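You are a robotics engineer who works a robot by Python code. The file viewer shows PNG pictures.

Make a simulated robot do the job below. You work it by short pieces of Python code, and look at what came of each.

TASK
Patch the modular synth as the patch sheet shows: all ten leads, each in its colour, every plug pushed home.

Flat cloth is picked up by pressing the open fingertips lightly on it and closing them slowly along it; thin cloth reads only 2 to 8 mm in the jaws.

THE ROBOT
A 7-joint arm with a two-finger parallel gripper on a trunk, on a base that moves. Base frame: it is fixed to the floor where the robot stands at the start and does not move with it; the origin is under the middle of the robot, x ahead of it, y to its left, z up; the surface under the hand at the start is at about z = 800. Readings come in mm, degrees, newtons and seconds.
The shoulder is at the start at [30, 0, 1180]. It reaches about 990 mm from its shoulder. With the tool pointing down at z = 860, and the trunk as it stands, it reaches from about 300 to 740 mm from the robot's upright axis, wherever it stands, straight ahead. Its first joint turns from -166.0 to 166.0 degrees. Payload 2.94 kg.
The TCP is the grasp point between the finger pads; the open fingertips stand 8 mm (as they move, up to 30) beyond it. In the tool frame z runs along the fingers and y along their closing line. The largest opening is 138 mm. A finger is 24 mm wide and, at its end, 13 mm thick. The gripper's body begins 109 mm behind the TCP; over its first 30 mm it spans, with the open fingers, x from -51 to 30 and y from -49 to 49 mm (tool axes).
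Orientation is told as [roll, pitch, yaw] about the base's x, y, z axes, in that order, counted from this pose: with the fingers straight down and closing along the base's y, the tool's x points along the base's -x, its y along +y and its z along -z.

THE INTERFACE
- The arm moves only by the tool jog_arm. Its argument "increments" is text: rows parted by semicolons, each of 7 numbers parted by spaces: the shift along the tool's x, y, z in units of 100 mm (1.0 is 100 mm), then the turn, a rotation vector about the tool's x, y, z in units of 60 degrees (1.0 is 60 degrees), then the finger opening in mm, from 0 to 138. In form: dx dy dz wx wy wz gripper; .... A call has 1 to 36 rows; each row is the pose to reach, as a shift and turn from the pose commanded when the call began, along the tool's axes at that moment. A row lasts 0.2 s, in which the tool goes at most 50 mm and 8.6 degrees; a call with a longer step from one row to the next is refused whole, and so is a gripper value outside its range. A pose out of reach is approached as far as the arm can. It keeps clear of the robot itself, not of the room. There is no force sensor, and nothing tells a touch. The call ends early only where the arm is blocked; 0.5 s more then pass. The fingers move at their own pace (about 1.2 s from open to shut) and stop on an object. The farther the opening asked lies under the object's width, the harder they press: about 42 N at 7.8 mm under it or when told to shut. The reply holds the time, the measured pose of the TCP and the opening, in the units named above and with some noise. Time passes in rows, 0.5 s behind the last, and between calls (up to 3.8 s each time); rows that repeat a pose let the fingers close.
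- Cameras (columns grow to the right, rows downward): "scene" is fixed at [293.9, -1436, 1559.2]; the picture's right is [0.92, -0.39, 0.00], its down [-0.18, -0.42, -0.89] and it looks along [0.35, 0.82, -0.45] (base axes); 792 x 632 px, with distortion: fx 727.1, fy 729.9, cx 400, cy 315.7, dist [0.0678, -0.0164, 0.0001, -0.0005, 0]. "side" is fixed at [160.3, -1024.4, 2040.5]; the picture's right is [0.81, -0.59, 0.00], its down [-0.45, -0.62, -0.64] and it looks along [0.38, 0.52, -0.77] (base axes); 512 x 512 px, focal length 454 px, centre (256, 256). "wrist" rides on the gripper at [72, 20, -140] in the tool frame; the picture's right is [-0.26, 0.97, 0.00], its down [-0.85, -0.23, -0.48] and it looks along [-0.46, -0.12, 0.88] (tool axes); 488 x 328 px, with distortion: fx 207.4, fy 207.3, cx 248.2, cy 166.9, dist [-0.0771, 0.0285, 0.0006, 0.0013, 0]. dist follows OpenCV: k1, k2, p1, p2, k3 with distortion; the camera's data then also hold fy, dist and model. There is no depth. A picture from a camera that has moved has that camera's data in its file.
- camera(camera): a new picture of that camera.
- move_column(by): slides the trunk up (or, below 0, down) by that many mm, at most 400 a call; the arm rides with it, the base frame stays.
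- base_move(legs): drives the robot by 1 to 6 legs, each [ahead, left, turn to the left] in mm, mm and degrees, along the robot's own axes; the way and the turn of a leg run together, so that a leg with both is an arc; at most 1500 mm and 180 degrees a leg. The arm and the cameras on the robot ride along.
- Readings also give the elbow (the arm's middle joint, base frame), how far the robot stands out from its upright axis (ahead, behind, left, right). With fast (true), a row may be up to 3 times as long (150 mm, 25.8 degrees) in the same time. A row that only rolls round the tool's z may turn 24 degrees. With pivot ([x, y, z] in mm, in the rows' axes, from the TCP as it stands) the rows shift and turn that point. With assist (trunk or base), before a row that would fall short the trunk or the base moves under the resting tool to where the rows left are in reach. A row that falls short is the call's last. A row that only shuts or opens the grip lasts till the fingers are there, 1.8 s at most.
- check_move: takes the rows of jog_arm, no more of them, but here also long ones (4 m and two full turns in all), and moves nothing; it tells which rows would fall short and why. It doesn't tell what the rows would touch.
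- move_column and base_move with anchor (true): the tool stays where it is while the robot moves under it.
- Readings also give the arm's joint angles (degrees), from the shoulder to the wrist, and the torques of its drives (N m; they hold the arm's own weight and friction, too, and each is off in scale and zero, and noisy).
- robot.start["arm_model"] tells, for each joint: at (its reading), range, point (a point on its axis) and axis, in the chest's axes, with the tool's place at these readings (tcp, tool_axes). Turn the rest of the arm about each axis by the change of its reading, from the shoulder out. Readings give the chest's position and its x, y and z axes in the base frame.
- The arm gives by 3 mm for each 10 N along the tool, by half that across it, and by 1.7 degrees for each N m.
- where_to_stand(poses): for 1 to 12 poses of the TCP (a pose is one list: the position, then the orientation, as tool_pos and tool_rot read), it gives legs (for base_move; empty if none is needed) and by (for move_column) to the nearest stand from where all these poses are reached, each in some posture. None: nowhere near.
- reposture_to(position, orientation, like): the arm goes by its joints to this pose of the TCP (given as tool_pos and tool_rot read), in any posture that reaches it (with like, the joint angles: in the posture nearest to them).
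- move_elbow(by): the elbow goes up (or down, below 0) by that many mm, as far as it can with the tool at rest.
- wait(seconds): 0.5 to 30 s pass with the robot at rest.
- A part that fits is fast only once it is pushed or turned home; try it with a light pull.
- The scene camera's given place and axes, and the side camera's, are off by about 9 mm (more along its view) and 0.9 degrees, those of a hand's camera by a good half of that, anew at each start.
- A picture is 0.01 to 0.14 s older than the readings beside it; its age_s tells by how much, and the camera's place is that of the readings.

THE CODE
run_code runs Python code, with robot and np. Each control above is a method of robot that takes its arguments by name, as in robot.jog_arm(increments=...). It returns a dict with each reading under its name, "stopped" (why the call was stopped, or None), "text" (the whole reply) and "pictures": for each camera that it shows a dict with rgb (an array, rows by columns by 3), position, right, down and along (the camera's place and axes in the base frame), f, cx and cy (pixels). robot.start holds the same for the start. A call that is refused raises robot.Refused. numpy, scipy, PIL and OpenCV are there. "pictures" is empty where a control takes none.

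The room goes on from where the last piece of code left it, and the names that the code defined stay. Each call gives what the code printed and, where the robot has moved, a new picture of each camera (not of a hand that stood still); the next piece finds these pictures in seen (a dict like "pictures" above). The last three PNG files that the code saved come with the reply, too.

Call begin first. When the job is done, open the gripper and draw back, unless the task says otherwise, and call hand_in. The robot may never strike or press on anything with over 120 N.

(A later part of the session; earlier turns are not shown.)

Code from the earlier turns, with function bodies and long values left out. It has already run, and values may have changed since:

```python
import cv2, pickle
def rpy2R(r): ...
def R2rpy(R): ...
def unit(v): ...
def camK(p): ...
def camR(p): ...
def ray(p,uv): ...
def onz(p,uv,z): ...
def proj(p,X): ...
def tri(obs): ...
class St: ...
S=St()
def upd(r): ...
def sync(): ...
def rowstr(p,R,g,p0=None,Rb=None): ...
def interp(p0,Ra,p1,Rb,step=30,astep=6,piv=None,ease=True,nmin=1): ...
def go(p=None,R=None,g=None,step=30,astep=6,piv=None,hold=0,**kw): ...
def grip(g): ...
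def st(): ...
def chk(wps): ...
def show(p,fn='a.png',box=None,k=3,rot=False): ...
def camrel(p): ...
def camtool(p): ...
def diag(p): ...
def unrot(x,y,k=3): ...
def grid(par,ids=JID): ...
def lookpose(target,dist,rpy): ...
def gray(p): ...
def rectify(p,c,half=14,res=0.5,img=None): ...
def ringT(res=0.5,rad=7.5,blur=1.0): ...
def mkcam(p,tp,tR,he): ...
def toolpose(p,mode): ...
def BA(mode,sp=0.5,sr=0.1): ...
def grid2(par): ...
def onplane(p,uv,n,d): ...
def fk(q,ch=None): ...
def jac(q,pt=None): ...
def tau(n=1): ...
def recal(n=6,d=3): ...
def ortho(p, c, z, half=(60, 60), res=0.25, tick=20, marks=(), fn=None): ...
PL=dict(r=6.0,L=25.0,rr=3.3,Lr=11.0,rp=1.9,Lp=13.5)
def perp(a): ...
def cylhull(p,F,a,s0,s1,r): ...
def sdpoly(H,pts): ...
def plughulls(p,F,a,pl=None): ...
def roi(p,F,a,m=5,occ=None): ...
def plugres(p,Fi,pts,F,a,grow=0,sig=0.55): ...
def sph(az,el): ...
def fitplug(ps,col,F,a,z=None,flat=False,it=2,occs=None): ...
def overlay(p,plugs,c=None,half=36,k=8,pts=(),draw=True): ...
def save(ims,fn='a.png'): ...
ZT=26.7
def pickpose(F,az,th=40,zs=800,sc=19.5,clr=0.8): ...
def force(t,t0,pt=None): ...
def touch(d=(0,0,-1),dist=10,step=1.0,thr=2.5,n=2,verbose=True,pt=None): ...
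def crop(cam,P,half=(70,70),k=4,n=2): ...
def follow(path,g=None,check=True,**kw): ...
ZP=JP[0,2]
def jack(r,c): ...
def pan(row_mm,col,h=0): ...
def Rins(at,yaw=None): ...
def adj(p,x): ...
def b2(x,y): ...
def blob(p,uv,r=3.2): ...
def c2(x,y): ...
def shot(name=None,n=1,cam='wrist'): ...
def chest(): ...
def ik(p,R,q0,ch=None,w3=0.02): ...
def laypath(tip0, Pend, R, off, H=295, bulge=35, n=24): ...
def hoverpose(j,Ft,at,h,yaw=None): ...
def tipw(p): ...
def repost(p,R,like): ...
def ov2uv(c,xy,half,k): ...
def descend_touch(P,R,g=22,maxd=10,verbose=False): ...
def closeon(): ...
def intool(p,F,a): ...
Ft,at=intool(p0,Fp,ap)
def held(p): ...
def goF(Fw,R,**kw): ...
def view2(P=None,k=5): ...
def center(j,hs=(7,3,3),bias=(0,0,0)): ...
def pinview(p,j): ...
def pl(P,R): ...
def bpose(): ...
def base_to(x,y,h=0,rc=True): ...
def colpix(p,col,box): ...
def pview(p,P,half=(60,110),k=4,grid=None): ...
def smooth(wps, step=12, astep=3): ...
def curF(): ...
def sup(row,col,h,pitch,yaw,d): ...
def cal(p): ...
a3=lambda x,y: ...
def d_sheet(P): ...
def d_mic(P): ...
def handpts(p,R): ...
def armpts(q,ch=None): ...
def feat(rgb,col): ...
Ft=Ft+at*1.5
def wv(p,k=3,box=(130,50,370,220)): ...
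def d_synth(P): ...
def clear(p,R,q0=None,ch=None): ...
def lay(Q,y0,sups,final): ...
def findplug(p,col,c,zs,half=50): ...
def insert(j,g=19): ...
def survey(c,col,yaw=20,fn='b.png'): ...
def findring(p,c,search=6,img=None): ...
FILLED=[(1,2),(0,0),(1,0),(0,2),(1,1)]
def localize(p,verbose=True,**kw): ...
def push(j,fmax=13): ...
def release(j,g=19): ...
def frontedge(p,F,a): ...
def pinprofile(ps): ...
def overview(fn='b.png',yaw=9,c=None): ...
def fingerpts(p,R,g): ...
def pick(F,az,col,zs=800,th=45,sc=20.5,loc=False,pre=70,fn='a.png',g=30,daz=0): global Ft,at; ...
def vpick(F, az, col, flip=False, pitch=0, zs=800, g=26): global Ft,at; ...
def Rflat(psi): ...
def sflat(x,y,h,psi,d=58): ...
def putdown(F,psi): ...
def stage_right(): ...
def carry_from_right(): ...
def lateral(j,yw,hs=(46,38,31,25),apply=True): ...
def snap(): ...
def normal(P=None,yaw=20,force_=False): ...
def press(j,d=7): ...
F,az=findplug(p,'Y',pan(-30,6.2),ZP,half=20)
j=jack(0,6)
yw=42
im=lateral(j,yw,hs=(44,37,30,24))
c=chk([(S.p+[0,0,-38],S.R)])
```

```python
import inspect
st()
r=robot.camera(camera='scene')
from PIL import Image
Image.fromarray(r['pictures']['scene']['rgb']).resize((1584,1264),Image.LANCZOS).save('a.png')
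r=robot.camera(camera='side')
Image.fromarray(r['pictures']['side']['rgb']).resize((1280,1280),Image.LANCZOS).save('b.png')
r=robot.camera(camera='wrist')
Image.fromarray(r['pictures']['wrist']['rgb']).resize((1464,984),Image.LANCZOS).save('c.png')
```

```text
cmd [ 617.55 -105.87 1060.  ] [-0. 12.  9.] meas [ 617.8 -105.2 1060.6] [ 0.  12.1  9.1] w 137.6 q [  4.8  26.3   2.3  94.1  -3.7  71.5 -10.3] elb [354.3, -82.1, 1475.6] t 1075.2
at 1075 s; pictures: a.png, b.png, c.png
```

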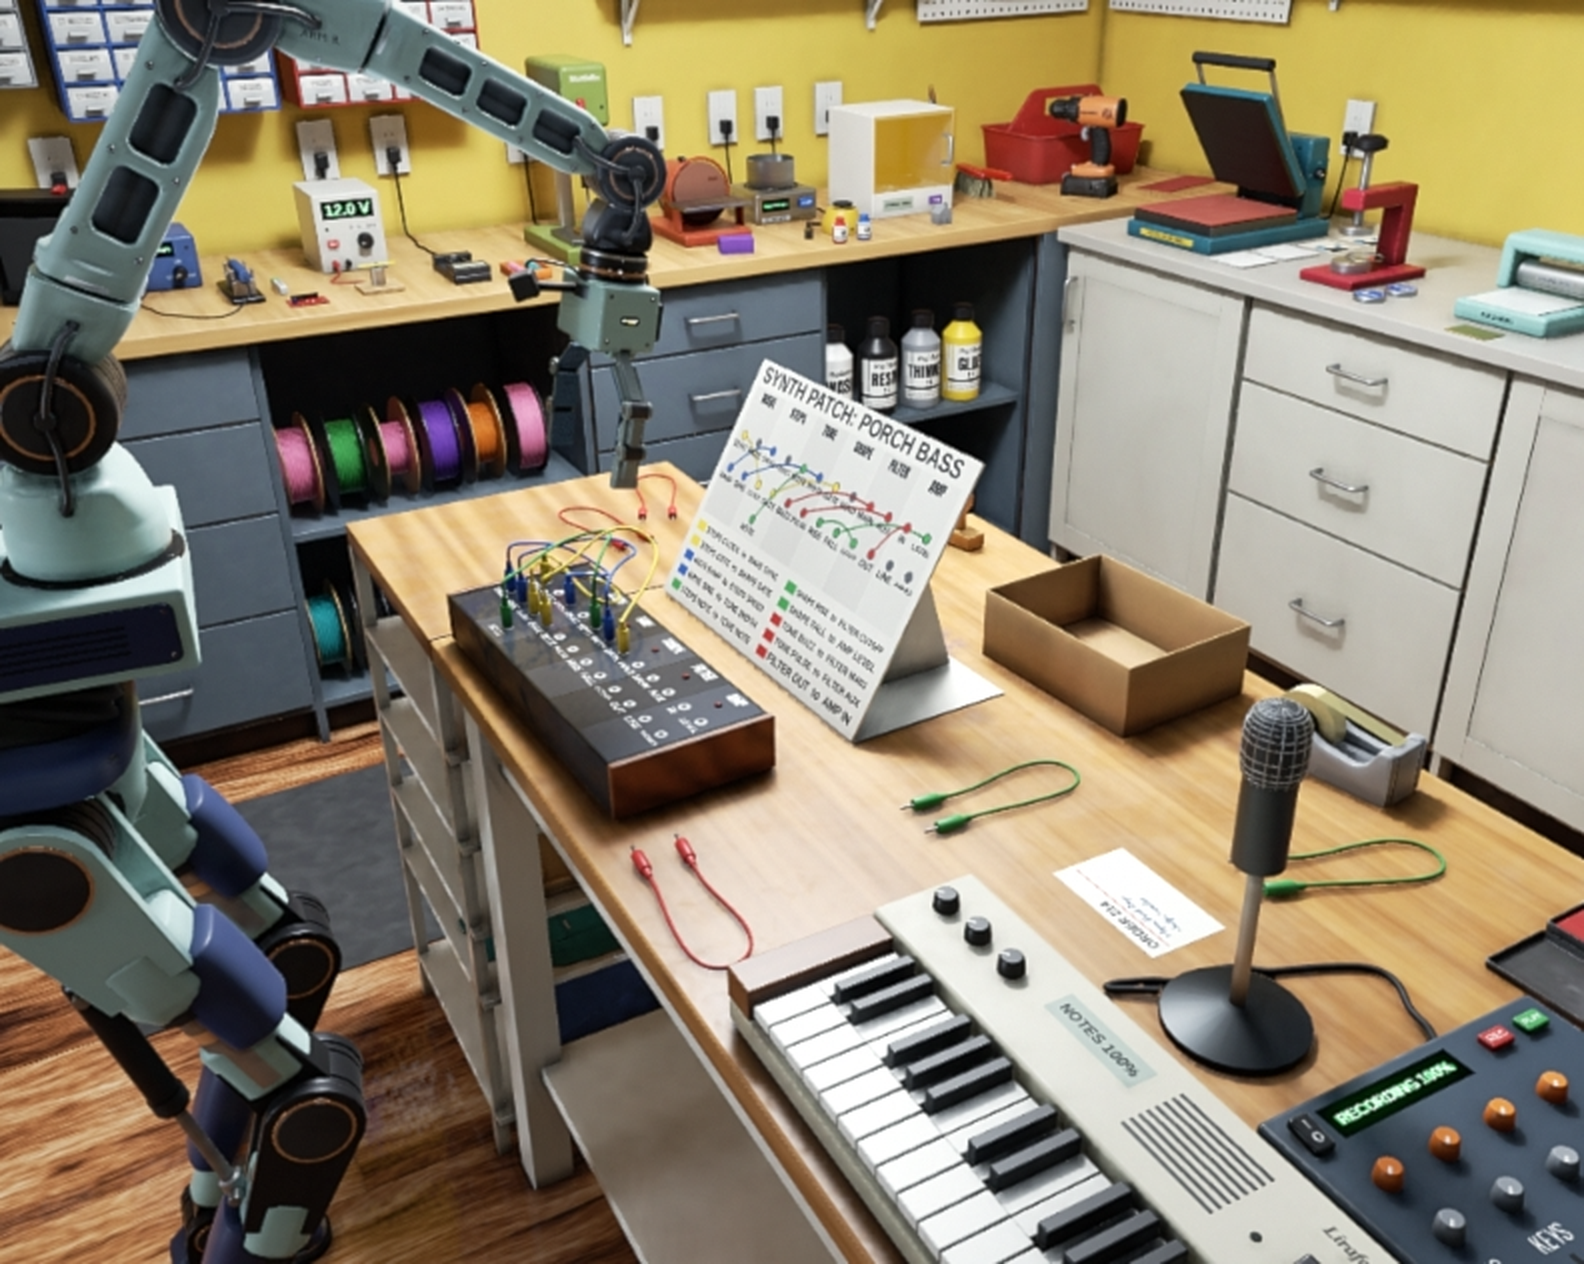

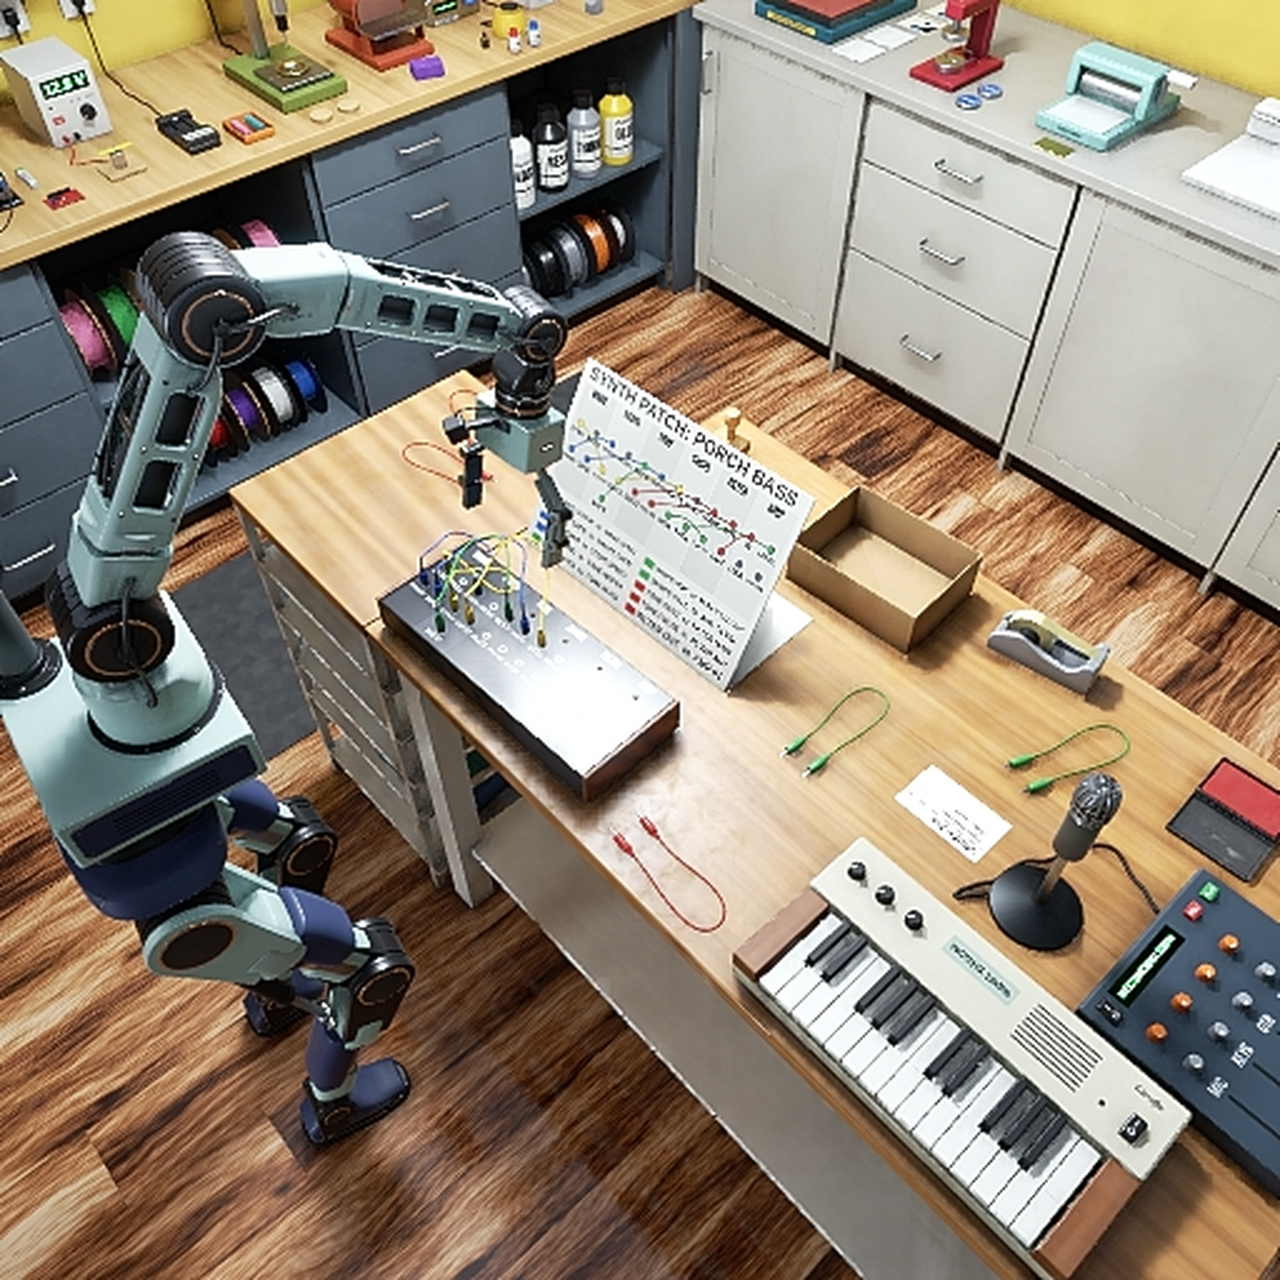

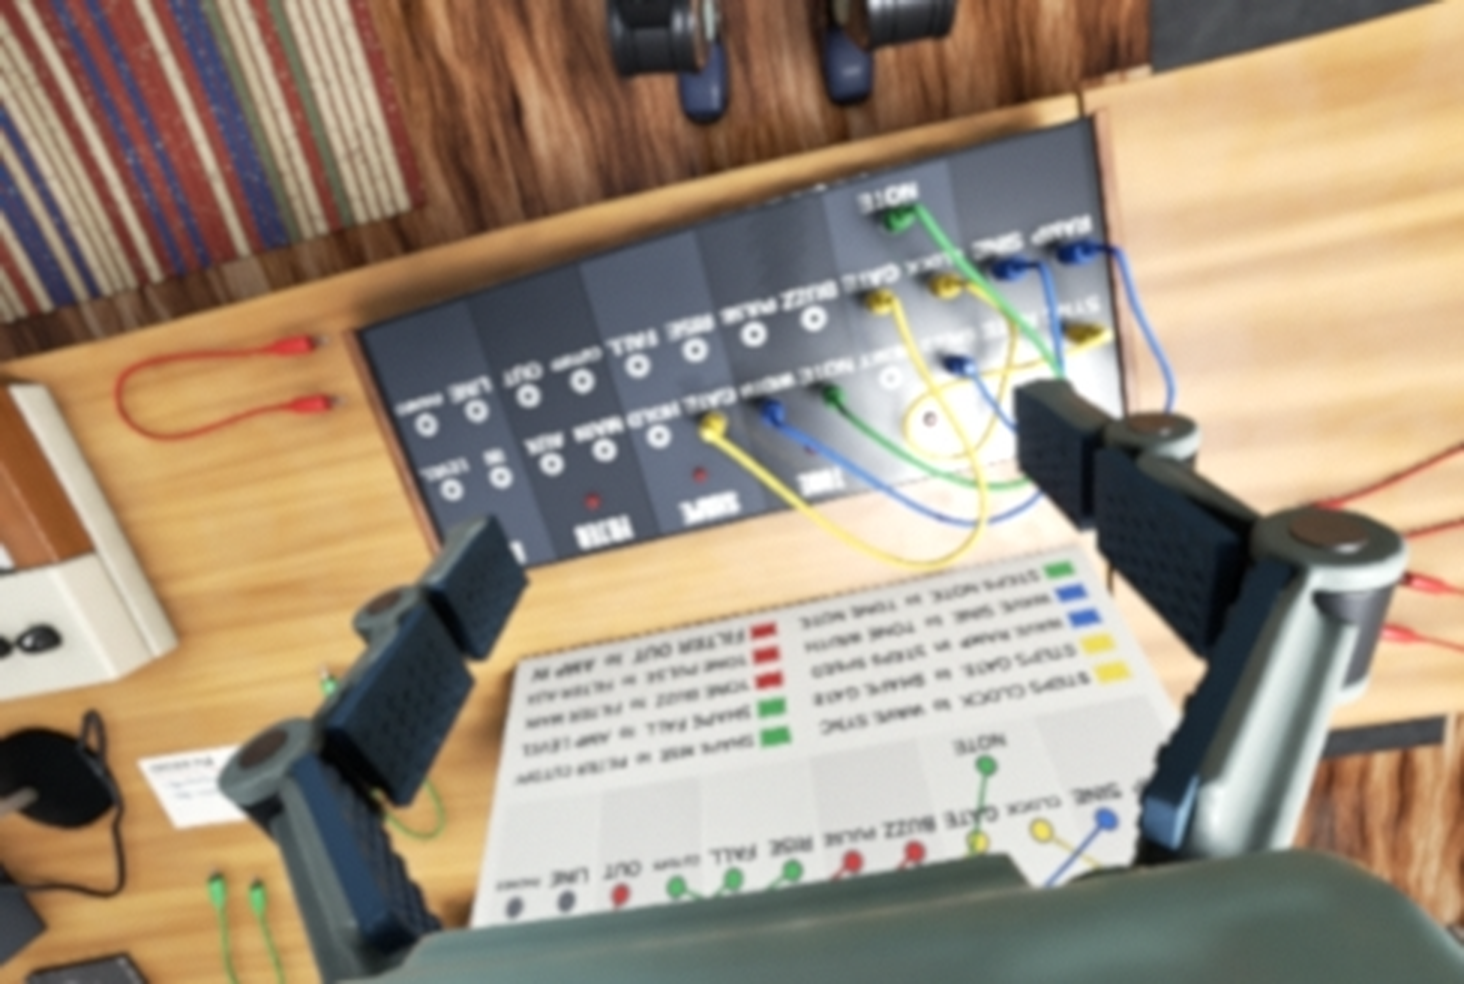

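```python
print(PL,ZT,Ft,at,FILLED)
print(pan(0,0),pan(42,0),pan(0,11),pan(105,12),pan(-62,12))
```

```text
{'r': 6.0, 'L': 25.0, 'rr': 3.3, 'Lr': 11.0, 'rp': 1.9, 'Lp': 13.5} 26.7 [ 7.36  0.4  37.76] [0.76 0.   0.65] [(1, 2), (0, 0), (1, 0), (0, 2), (1, 1), (0, 5), (2, 2.5), (0, 4), (1, 3), (0, 6)]
[595.61  65.16 857.31] [554.13  58.57 857.31] [ 654.34 -304.2   857.31] [ 555.99 -354.27  857.31] [ 720.91 -328.04  857.31]
at 1075 s; pictures: none, as the robot has not moved
```

```python
go([600,-106,1130],[0,0,0],g=70)
base_to(110,-340)
go([600,-430,1130],[0,0,-30]); go([595,-450,960],[0,5,-80],g=100)
p=shot('r3',3)
Fr,azr=findplug(p,'r',np.array([595.5,-412,806]),800,half=15)
ortho(p,[590,-480],806,(110,150),0.33,20,marks=[Fr,Fr-sph(azr,0)*36],fn='a.png')
P,R=pickpose(Fr,azr,45,800); print(clear(P,R)); print(chk([(P+[0,0,70],R),(P,R)])); st()
```

```text
base [ 110.9 -342.1    0.3] None out [515.0, 283.0, 283.0, 283.0]
recal [ 0.22 -0.16  0.11] [-0.02  0.01  0.01]
found 246 [ 596.28 -412.94  806.  ] {'rms': 0.101, 'grow': -0.21, 'az': 88.9, 'el': 0.0}
{'q': [34.0, 62.0, 1.0, 88.0, 41.0, 65.0, 29.0], 'e': 0.0, 'sheet': 249, 'synth': 107, 'mic': 255, 'zmin': 841}
every row is in reach
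cmd [ 595. -450.  960.] [  0.   5. -80.] meas [ 593.7 -450.7  960. ] [ -0.2   4.9 -80.1] w 99.7 q [  6.6  31.  -11.7 105.8  14.1  46.9  53.5] elb [351.8, -372.3, 1459.2] t 1086.9
at 1087 s; pictures: scene, wrist, side, a.png
```

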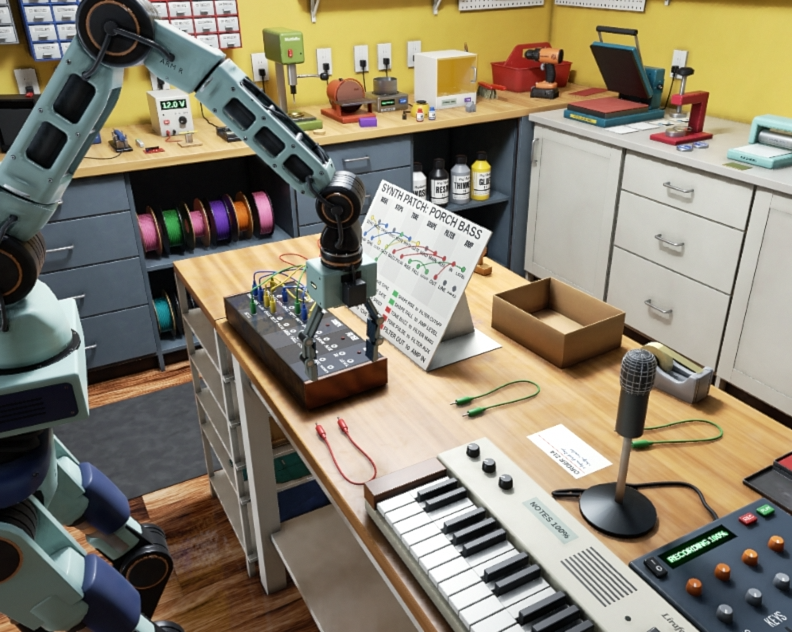

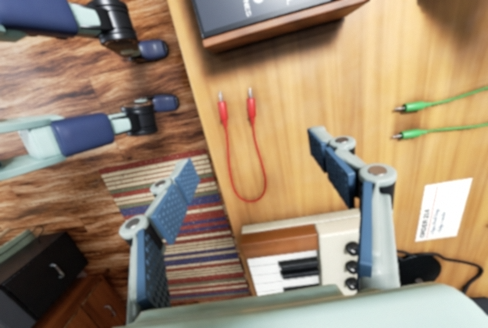

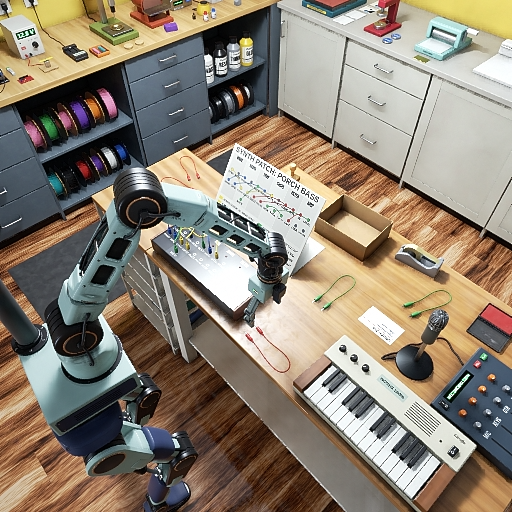

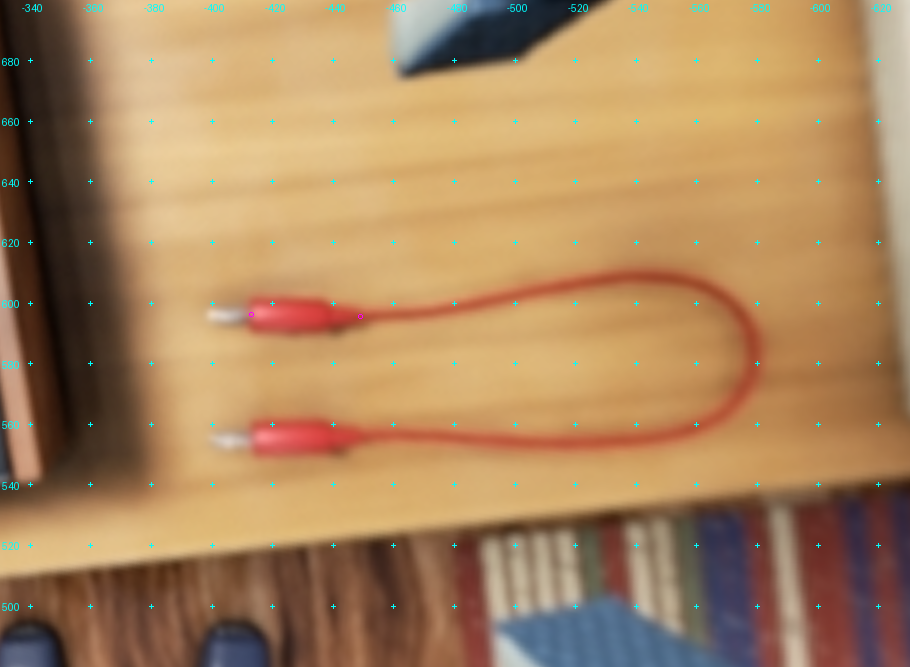

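```python
pick(Fr,azr,'r'); st(); print(at)
```

```text
hover fit [ 595.78 -413.25  806.  ] {'rms': 0.158, 'grow': -0.14, 'az': 89.8, 'el': 0.0}
touch True 2.7 z-P -0.2
pre fit [ 596.04 -412.47  806.  ] {'rms': 0.181, 'grow': 0.17, 'az': 90.2, 'el': 0.0} edge [1.6 1.4]
in tool [ 6.18  0.25 39.  ] [0.71 0.   0.71] theta 44.9 raw [ 6.18  0.59 39.  ] [ 0.71 -0.    0.71]
offset from corner 4.2
width 11.6
Ft [ 6.2   0.4  38.94] w 11.6
cmd [ 595.34 -445.02  858.49] [  0.   45.  -90.2] meas [ 595.6 -445.4  858.2] [  0.   45.2 -90.1] w 11.6 q [34.2 58.5  1.7 88.6 38.8 66.7 30.5] elb [411.4, -525.6, 1326.2] t 1101.4
[0.71 0.   0.71]
at 1101 s; pictures: scene, wrist, side, a.png
```

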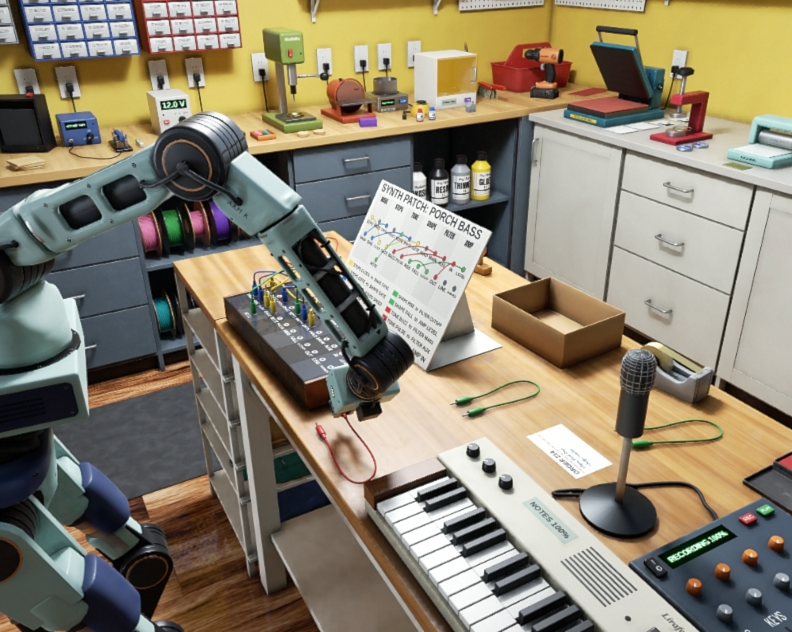

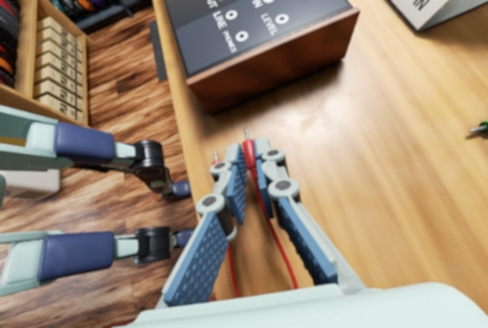

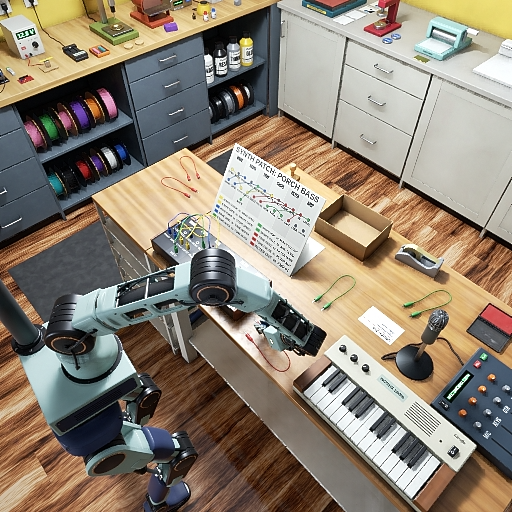

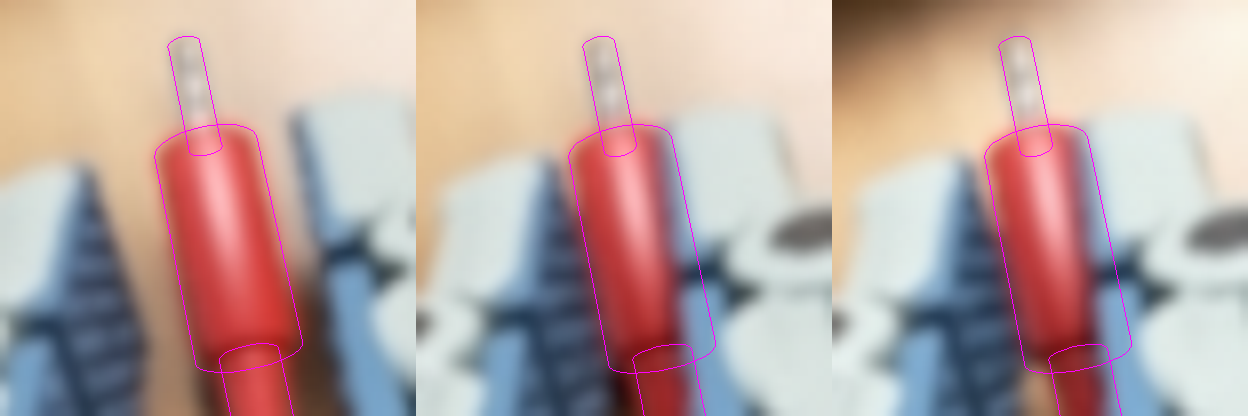

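```python
follow(smooth([([615,-440,930],[0,30,-85]),([620,-440,1080],[0,5,-70]),([610,-420,1215],[0,-10,-55])],step=14,astep=4))
base_to(10,-220,rc=True); st()
upd(robot.wait(seconds=2))
save([crop('scene',curF()+[0,0,-130],(70,110),4),crop('side',curF()+[0,0,-130],(50,73),6)],'a.png')
```

```text
base [   6.  -217.2   -0.1] None out [546.0, 283.0, 283.0, 283.0]
recal [ 2.22 -1.25  1.07] [-0.2   0.03  0.01]
cmd [ 510.02 -299.95 1254.47] [ -0.15  -9.95 -55.17] meas [ 511.2 -299.  1255.3] [ -0.2  -9.9 -55.2] w 11.6 q [ 0.1  9.9 -5.9 84.7 -6.7 79.1 50. ] elb [133.4, -221.4, 1517.4] t 1114.6
at 1117 s; pictures: scene, wrist, side, a.png
```

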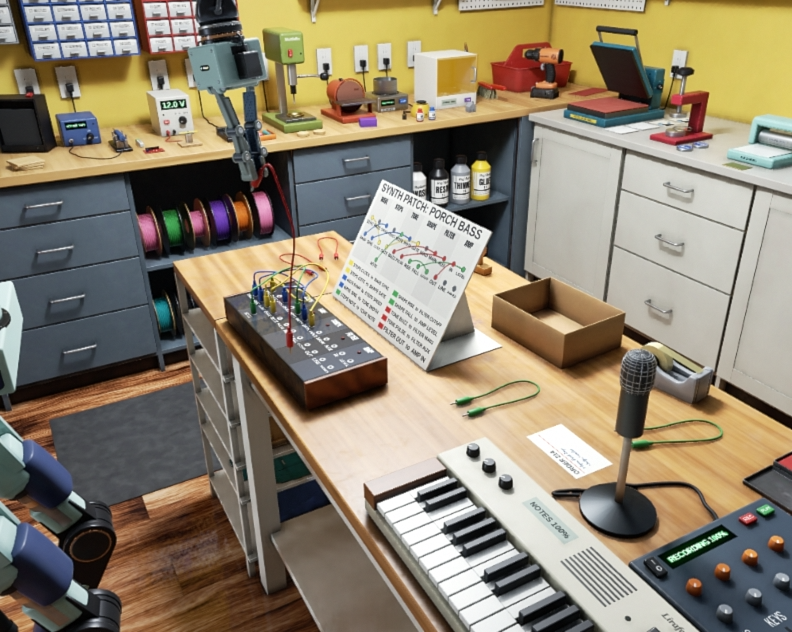

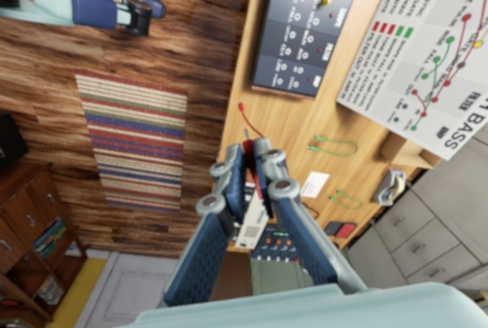

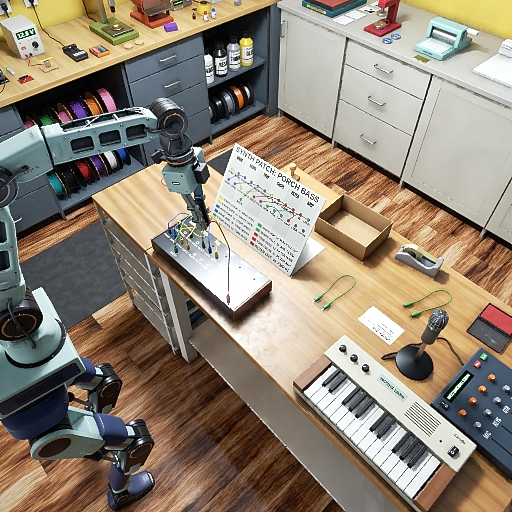

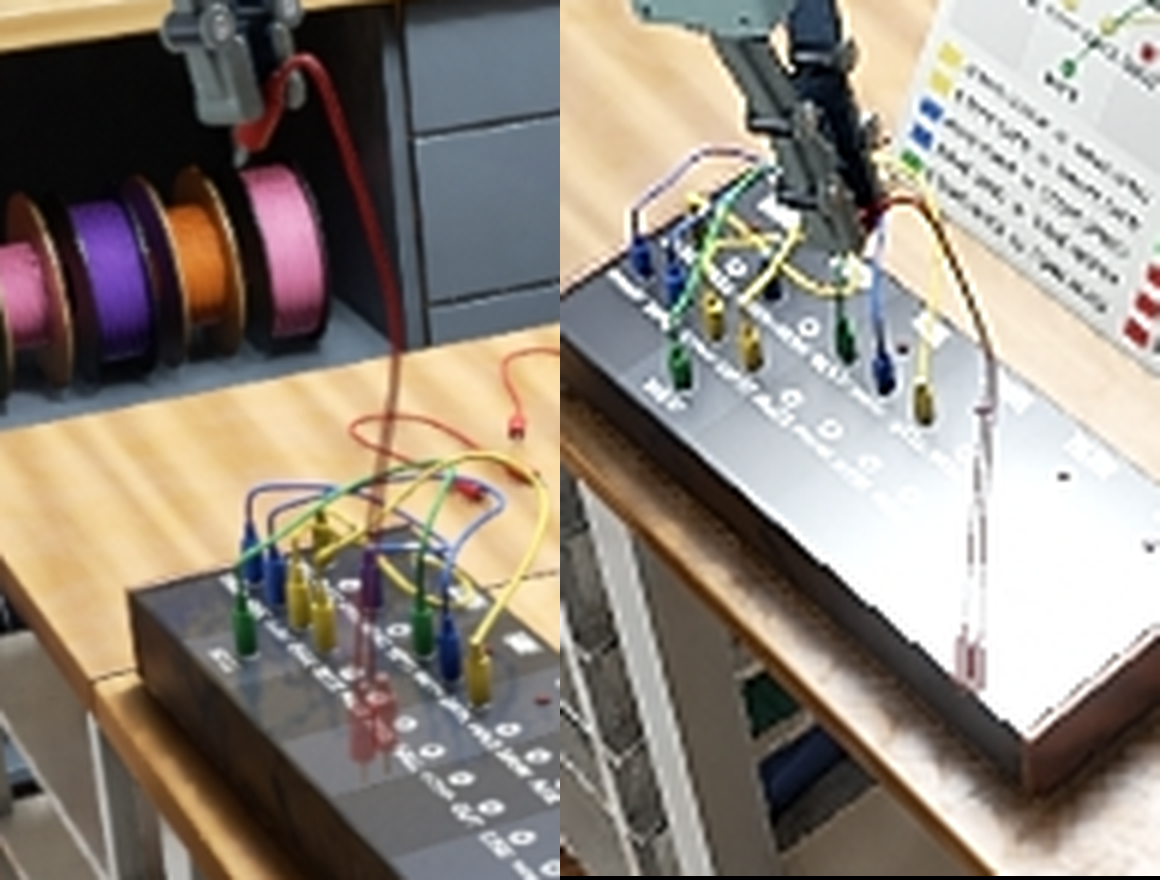

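```python
def stdlay(c,dq=6.2,rq=78,yw=9):
    j=jack(1,c); s=dq/6.2
    lay(pan(rq,c+dq),-55,[sup(28,c+4.8*s,232,-12,-55,52),sup(0,c+3.2*s,180,-25,-35,45),sup(10,c+1.4*s,125,-38,-10,35)],[(pan(56,c,85),Rins(at,yw)),(pan(56,c,28),Rins(at,yw)),(j+[0,0,26],Rins(at,yw))])
    return j
j=stdlay(4)
save(view2(pan(30,7,40)),'a.png')
```

```text
cmd [552.75 -79.75 915.28] [ -0.   -44.88   9.  ] meas [550.9 -78.9 916. ] [ -0.2 -44.8   9.1] w 11.6 q [   6.2   38.6   27.6  132.7 -152.4   38.2  150.3] elb [286.7, -233.3, 1428.9] t 1139.0
at 1139 s; pictures: scene, wrist, side, a.png
```

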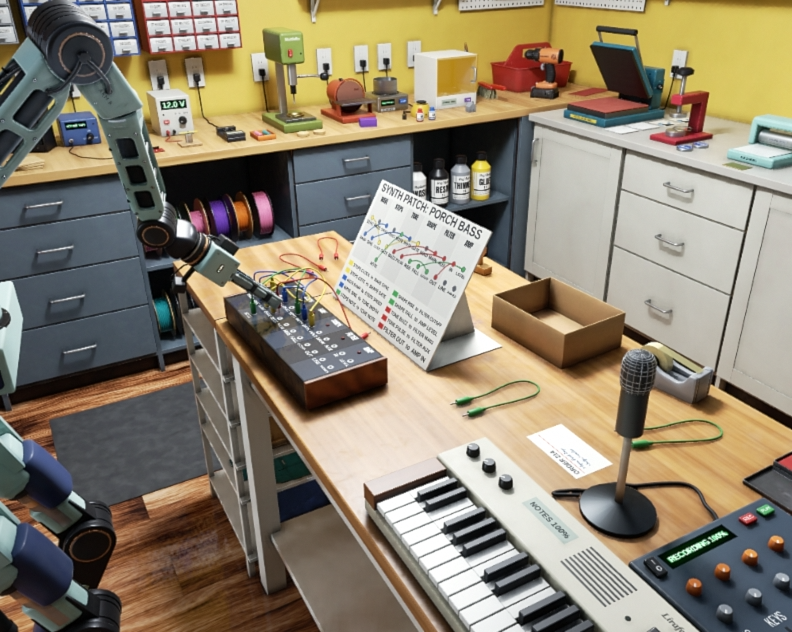

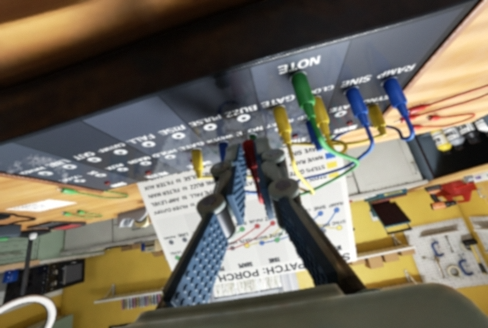

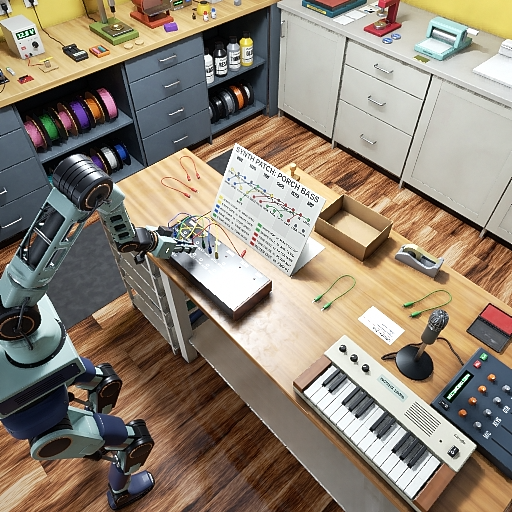

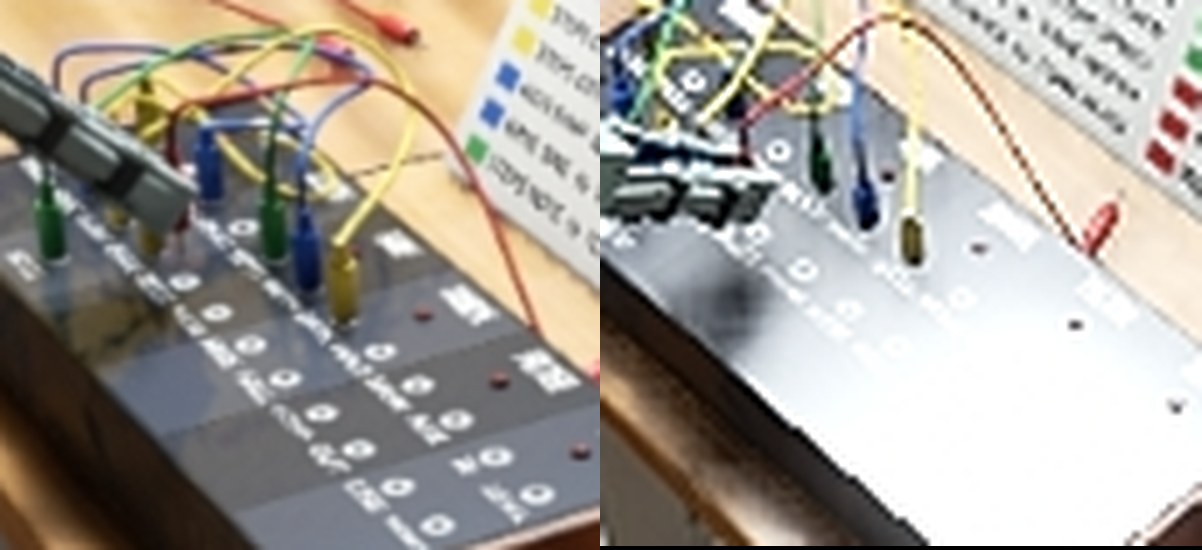

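```python
ims=[]
def snap2(P=None): 
    P=pan(20,8,70) if P is None else P
    ims.append(np.vstack([crop('scene',P,(70,65),3,1),crop('side',P,(52,45),4,1)[:,:416].repeat(1,0) if False else cv2.resize(crop('side',P,(52,45),4,1),(420,360))]))
follow(smooth([(pan(50,4,85),Rins(at,9)),sup(10,5.6,140,-38,-10,35)],step=10)); snap2()
follow(smooth([sup(-10,7.6,220,-25,-35,45)],step=10)); snap2()
follow(smooth([sup(-10,9,310,-10,-55,52)],step=10)); snap2()
follow(smooth([sup(60,10,330,-10,-55,56)],step=8)); upd(robot.wait(seconds=5)); snap2(); st()
save(ims,'a.png')
```

```text
cmd [ 556.92 -233.86 1226.74] [  0. -10. -55.] meas [ 556.  -233.5 1226.9] [  0.   -9.9 -55.1] w 11.6 q [ 19.   19.2  29.6  79.2 -18.5  80.   66.5] elb [182.8, -252.0, 1496.1] t 1156.7
at 1157 s; pictures: scene, wrist, side, a.png
```

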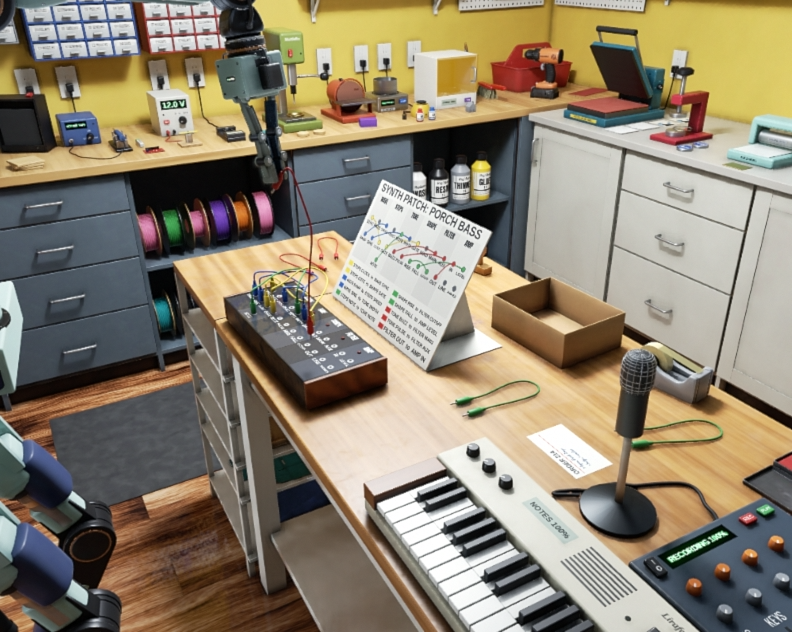

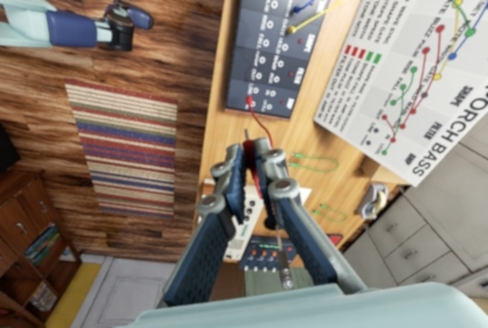

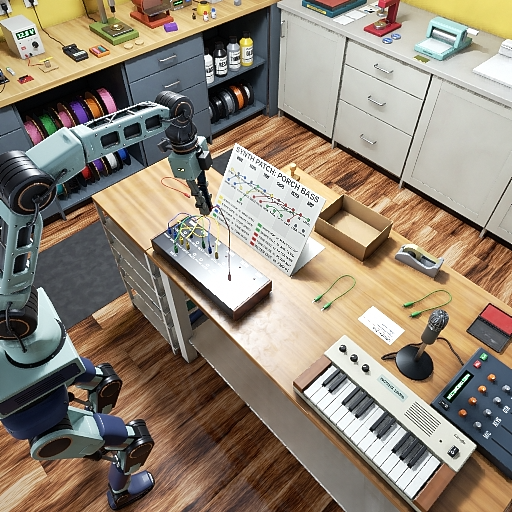

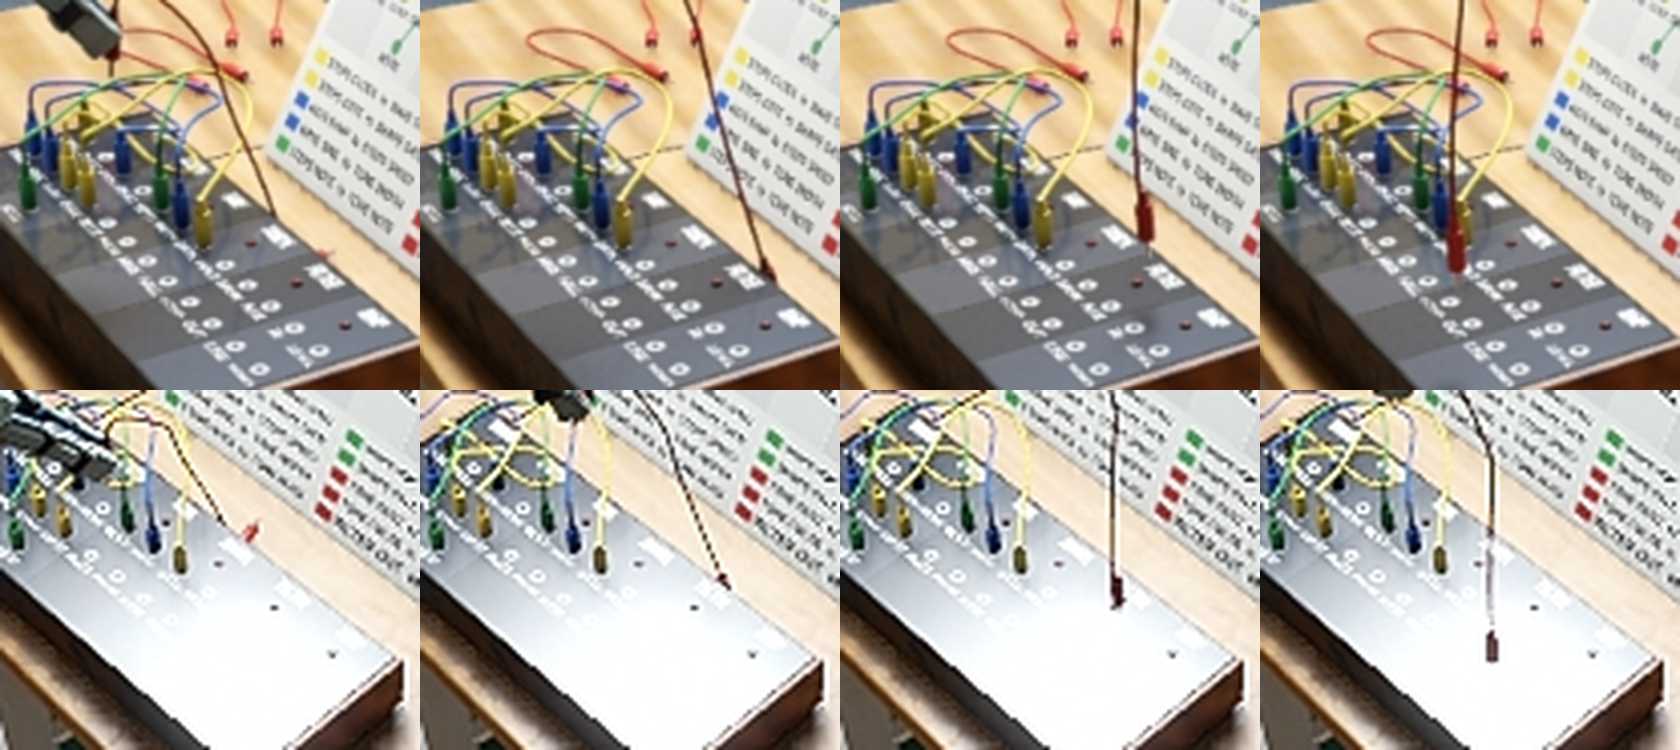

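```python
ps=[shot(None,6,'scene'),shot(None,6,'side'),shot(None,3)]
E=curF()+sph(-55,0)*56+[0,0,-281]
print(curF(),E,[proj(p,E) for p in ps])
save([pview(ps[0],E,(25,35),8),pview(ps[1],E,(25,35),8),pview(ps[2],E,(35,35),8)],'b.png')
save([crop('scene',curF()+[0,0,-130],(70,110),4),crop('side',curF()+[0,0,-130],(50,73),6)],'a.png')
```

```text
[ 557.63 -234.17 1187.31] [ 589.75 -280.04  906.31] [array([311.62, 338.72]), array([230.06, 281.78]), array([248.7 ,  95.66])]
at 1157 s; pictures: b.png, a.png
```

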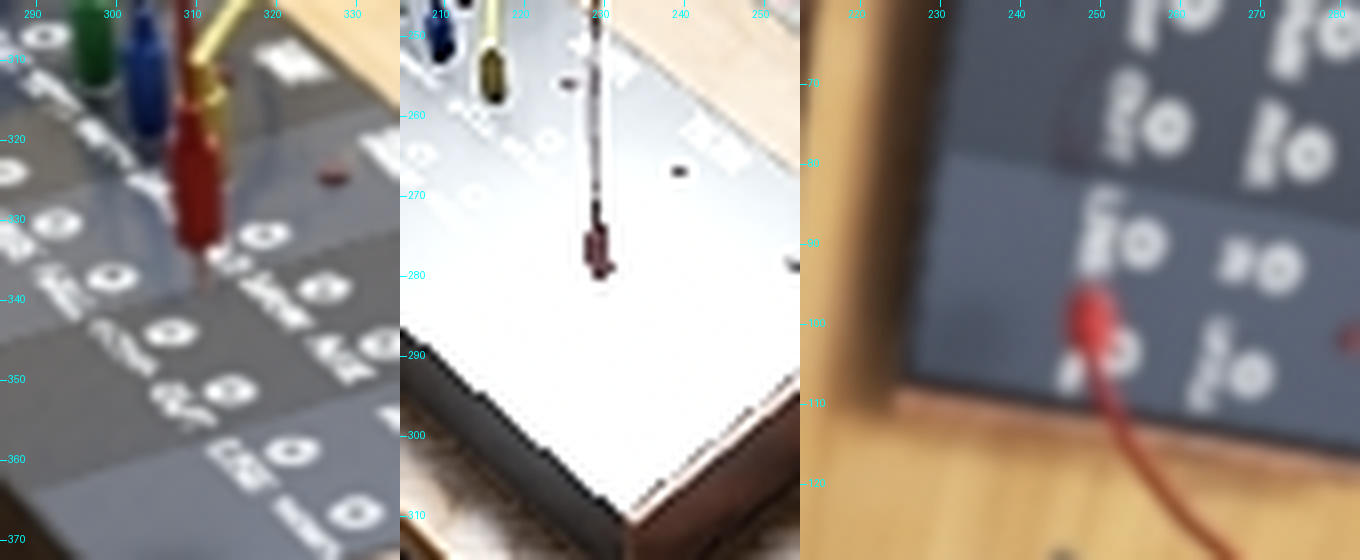

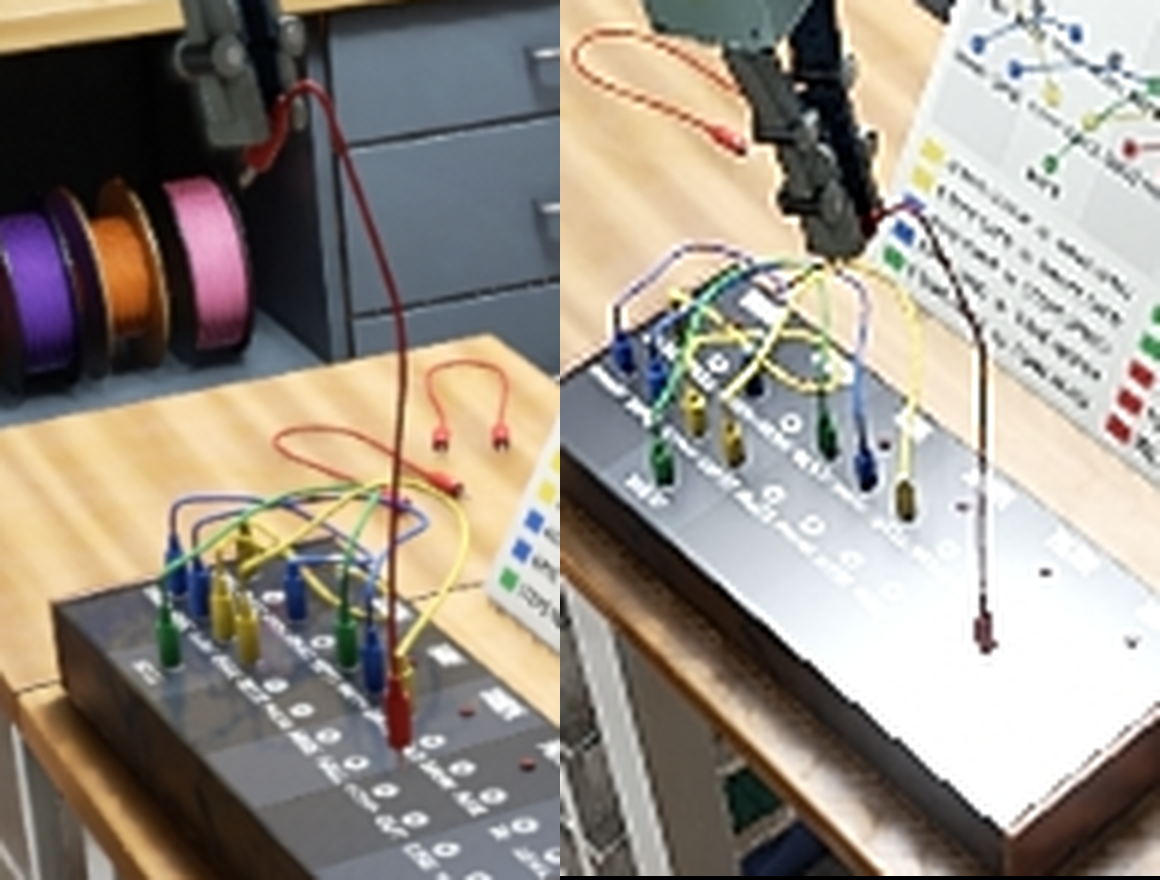

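```python
def snap2(P=None):
    P=pan(20,8,70) if P is None else P
    ims.append(np.vstack([crop('scene',P,(62,58),3,2),cv2.resize(crop('side',P,(46,40),4,2),(372,324))]))
def laysteps(Q,y0,wps,P=None,step=9):
    global ims
    ims=[]; A=Q-(sph(y0,0)*56+[0,0,-281])
    follow(smooth([([A[0],A[1],curF()[2]],[0,-10,y0])],step=6)); upd(robot.wait(seconds=3))
    follow(smooth([(A,S.R)],step=8)); snap2(P)
    for w in wps: follow(smooth([w],step=step)); snap2(P)
    st(); save(ims[:4],'a.png'); 
    if len(ims)>4: save(ims[4:],'b.png')
c=4
laysteps(pan(80,10.4),-55,[sup(40,8.9,232,-12,-55,52),sup(20,7.3,180,-25,-40,45),sup(25,5.5,125,-38,-20,35),(pan(58,4.1,85),Rins(at,-3))])
```

```text
cmd [537.15 -80.81 974.28] [  0.   -44.88  -3.  ] meas [537.3 -80.  976. ] [  0.1 -44.7  -3.1] w 11.6 q [  -5.4   26.2   22.9  133.8 -126.2   34.4  145.8] elb [222.8, -185.7, 1476.6] t 1173.9
at 1174 s; pictures: scene, wrist, side, a.png, b.png
```

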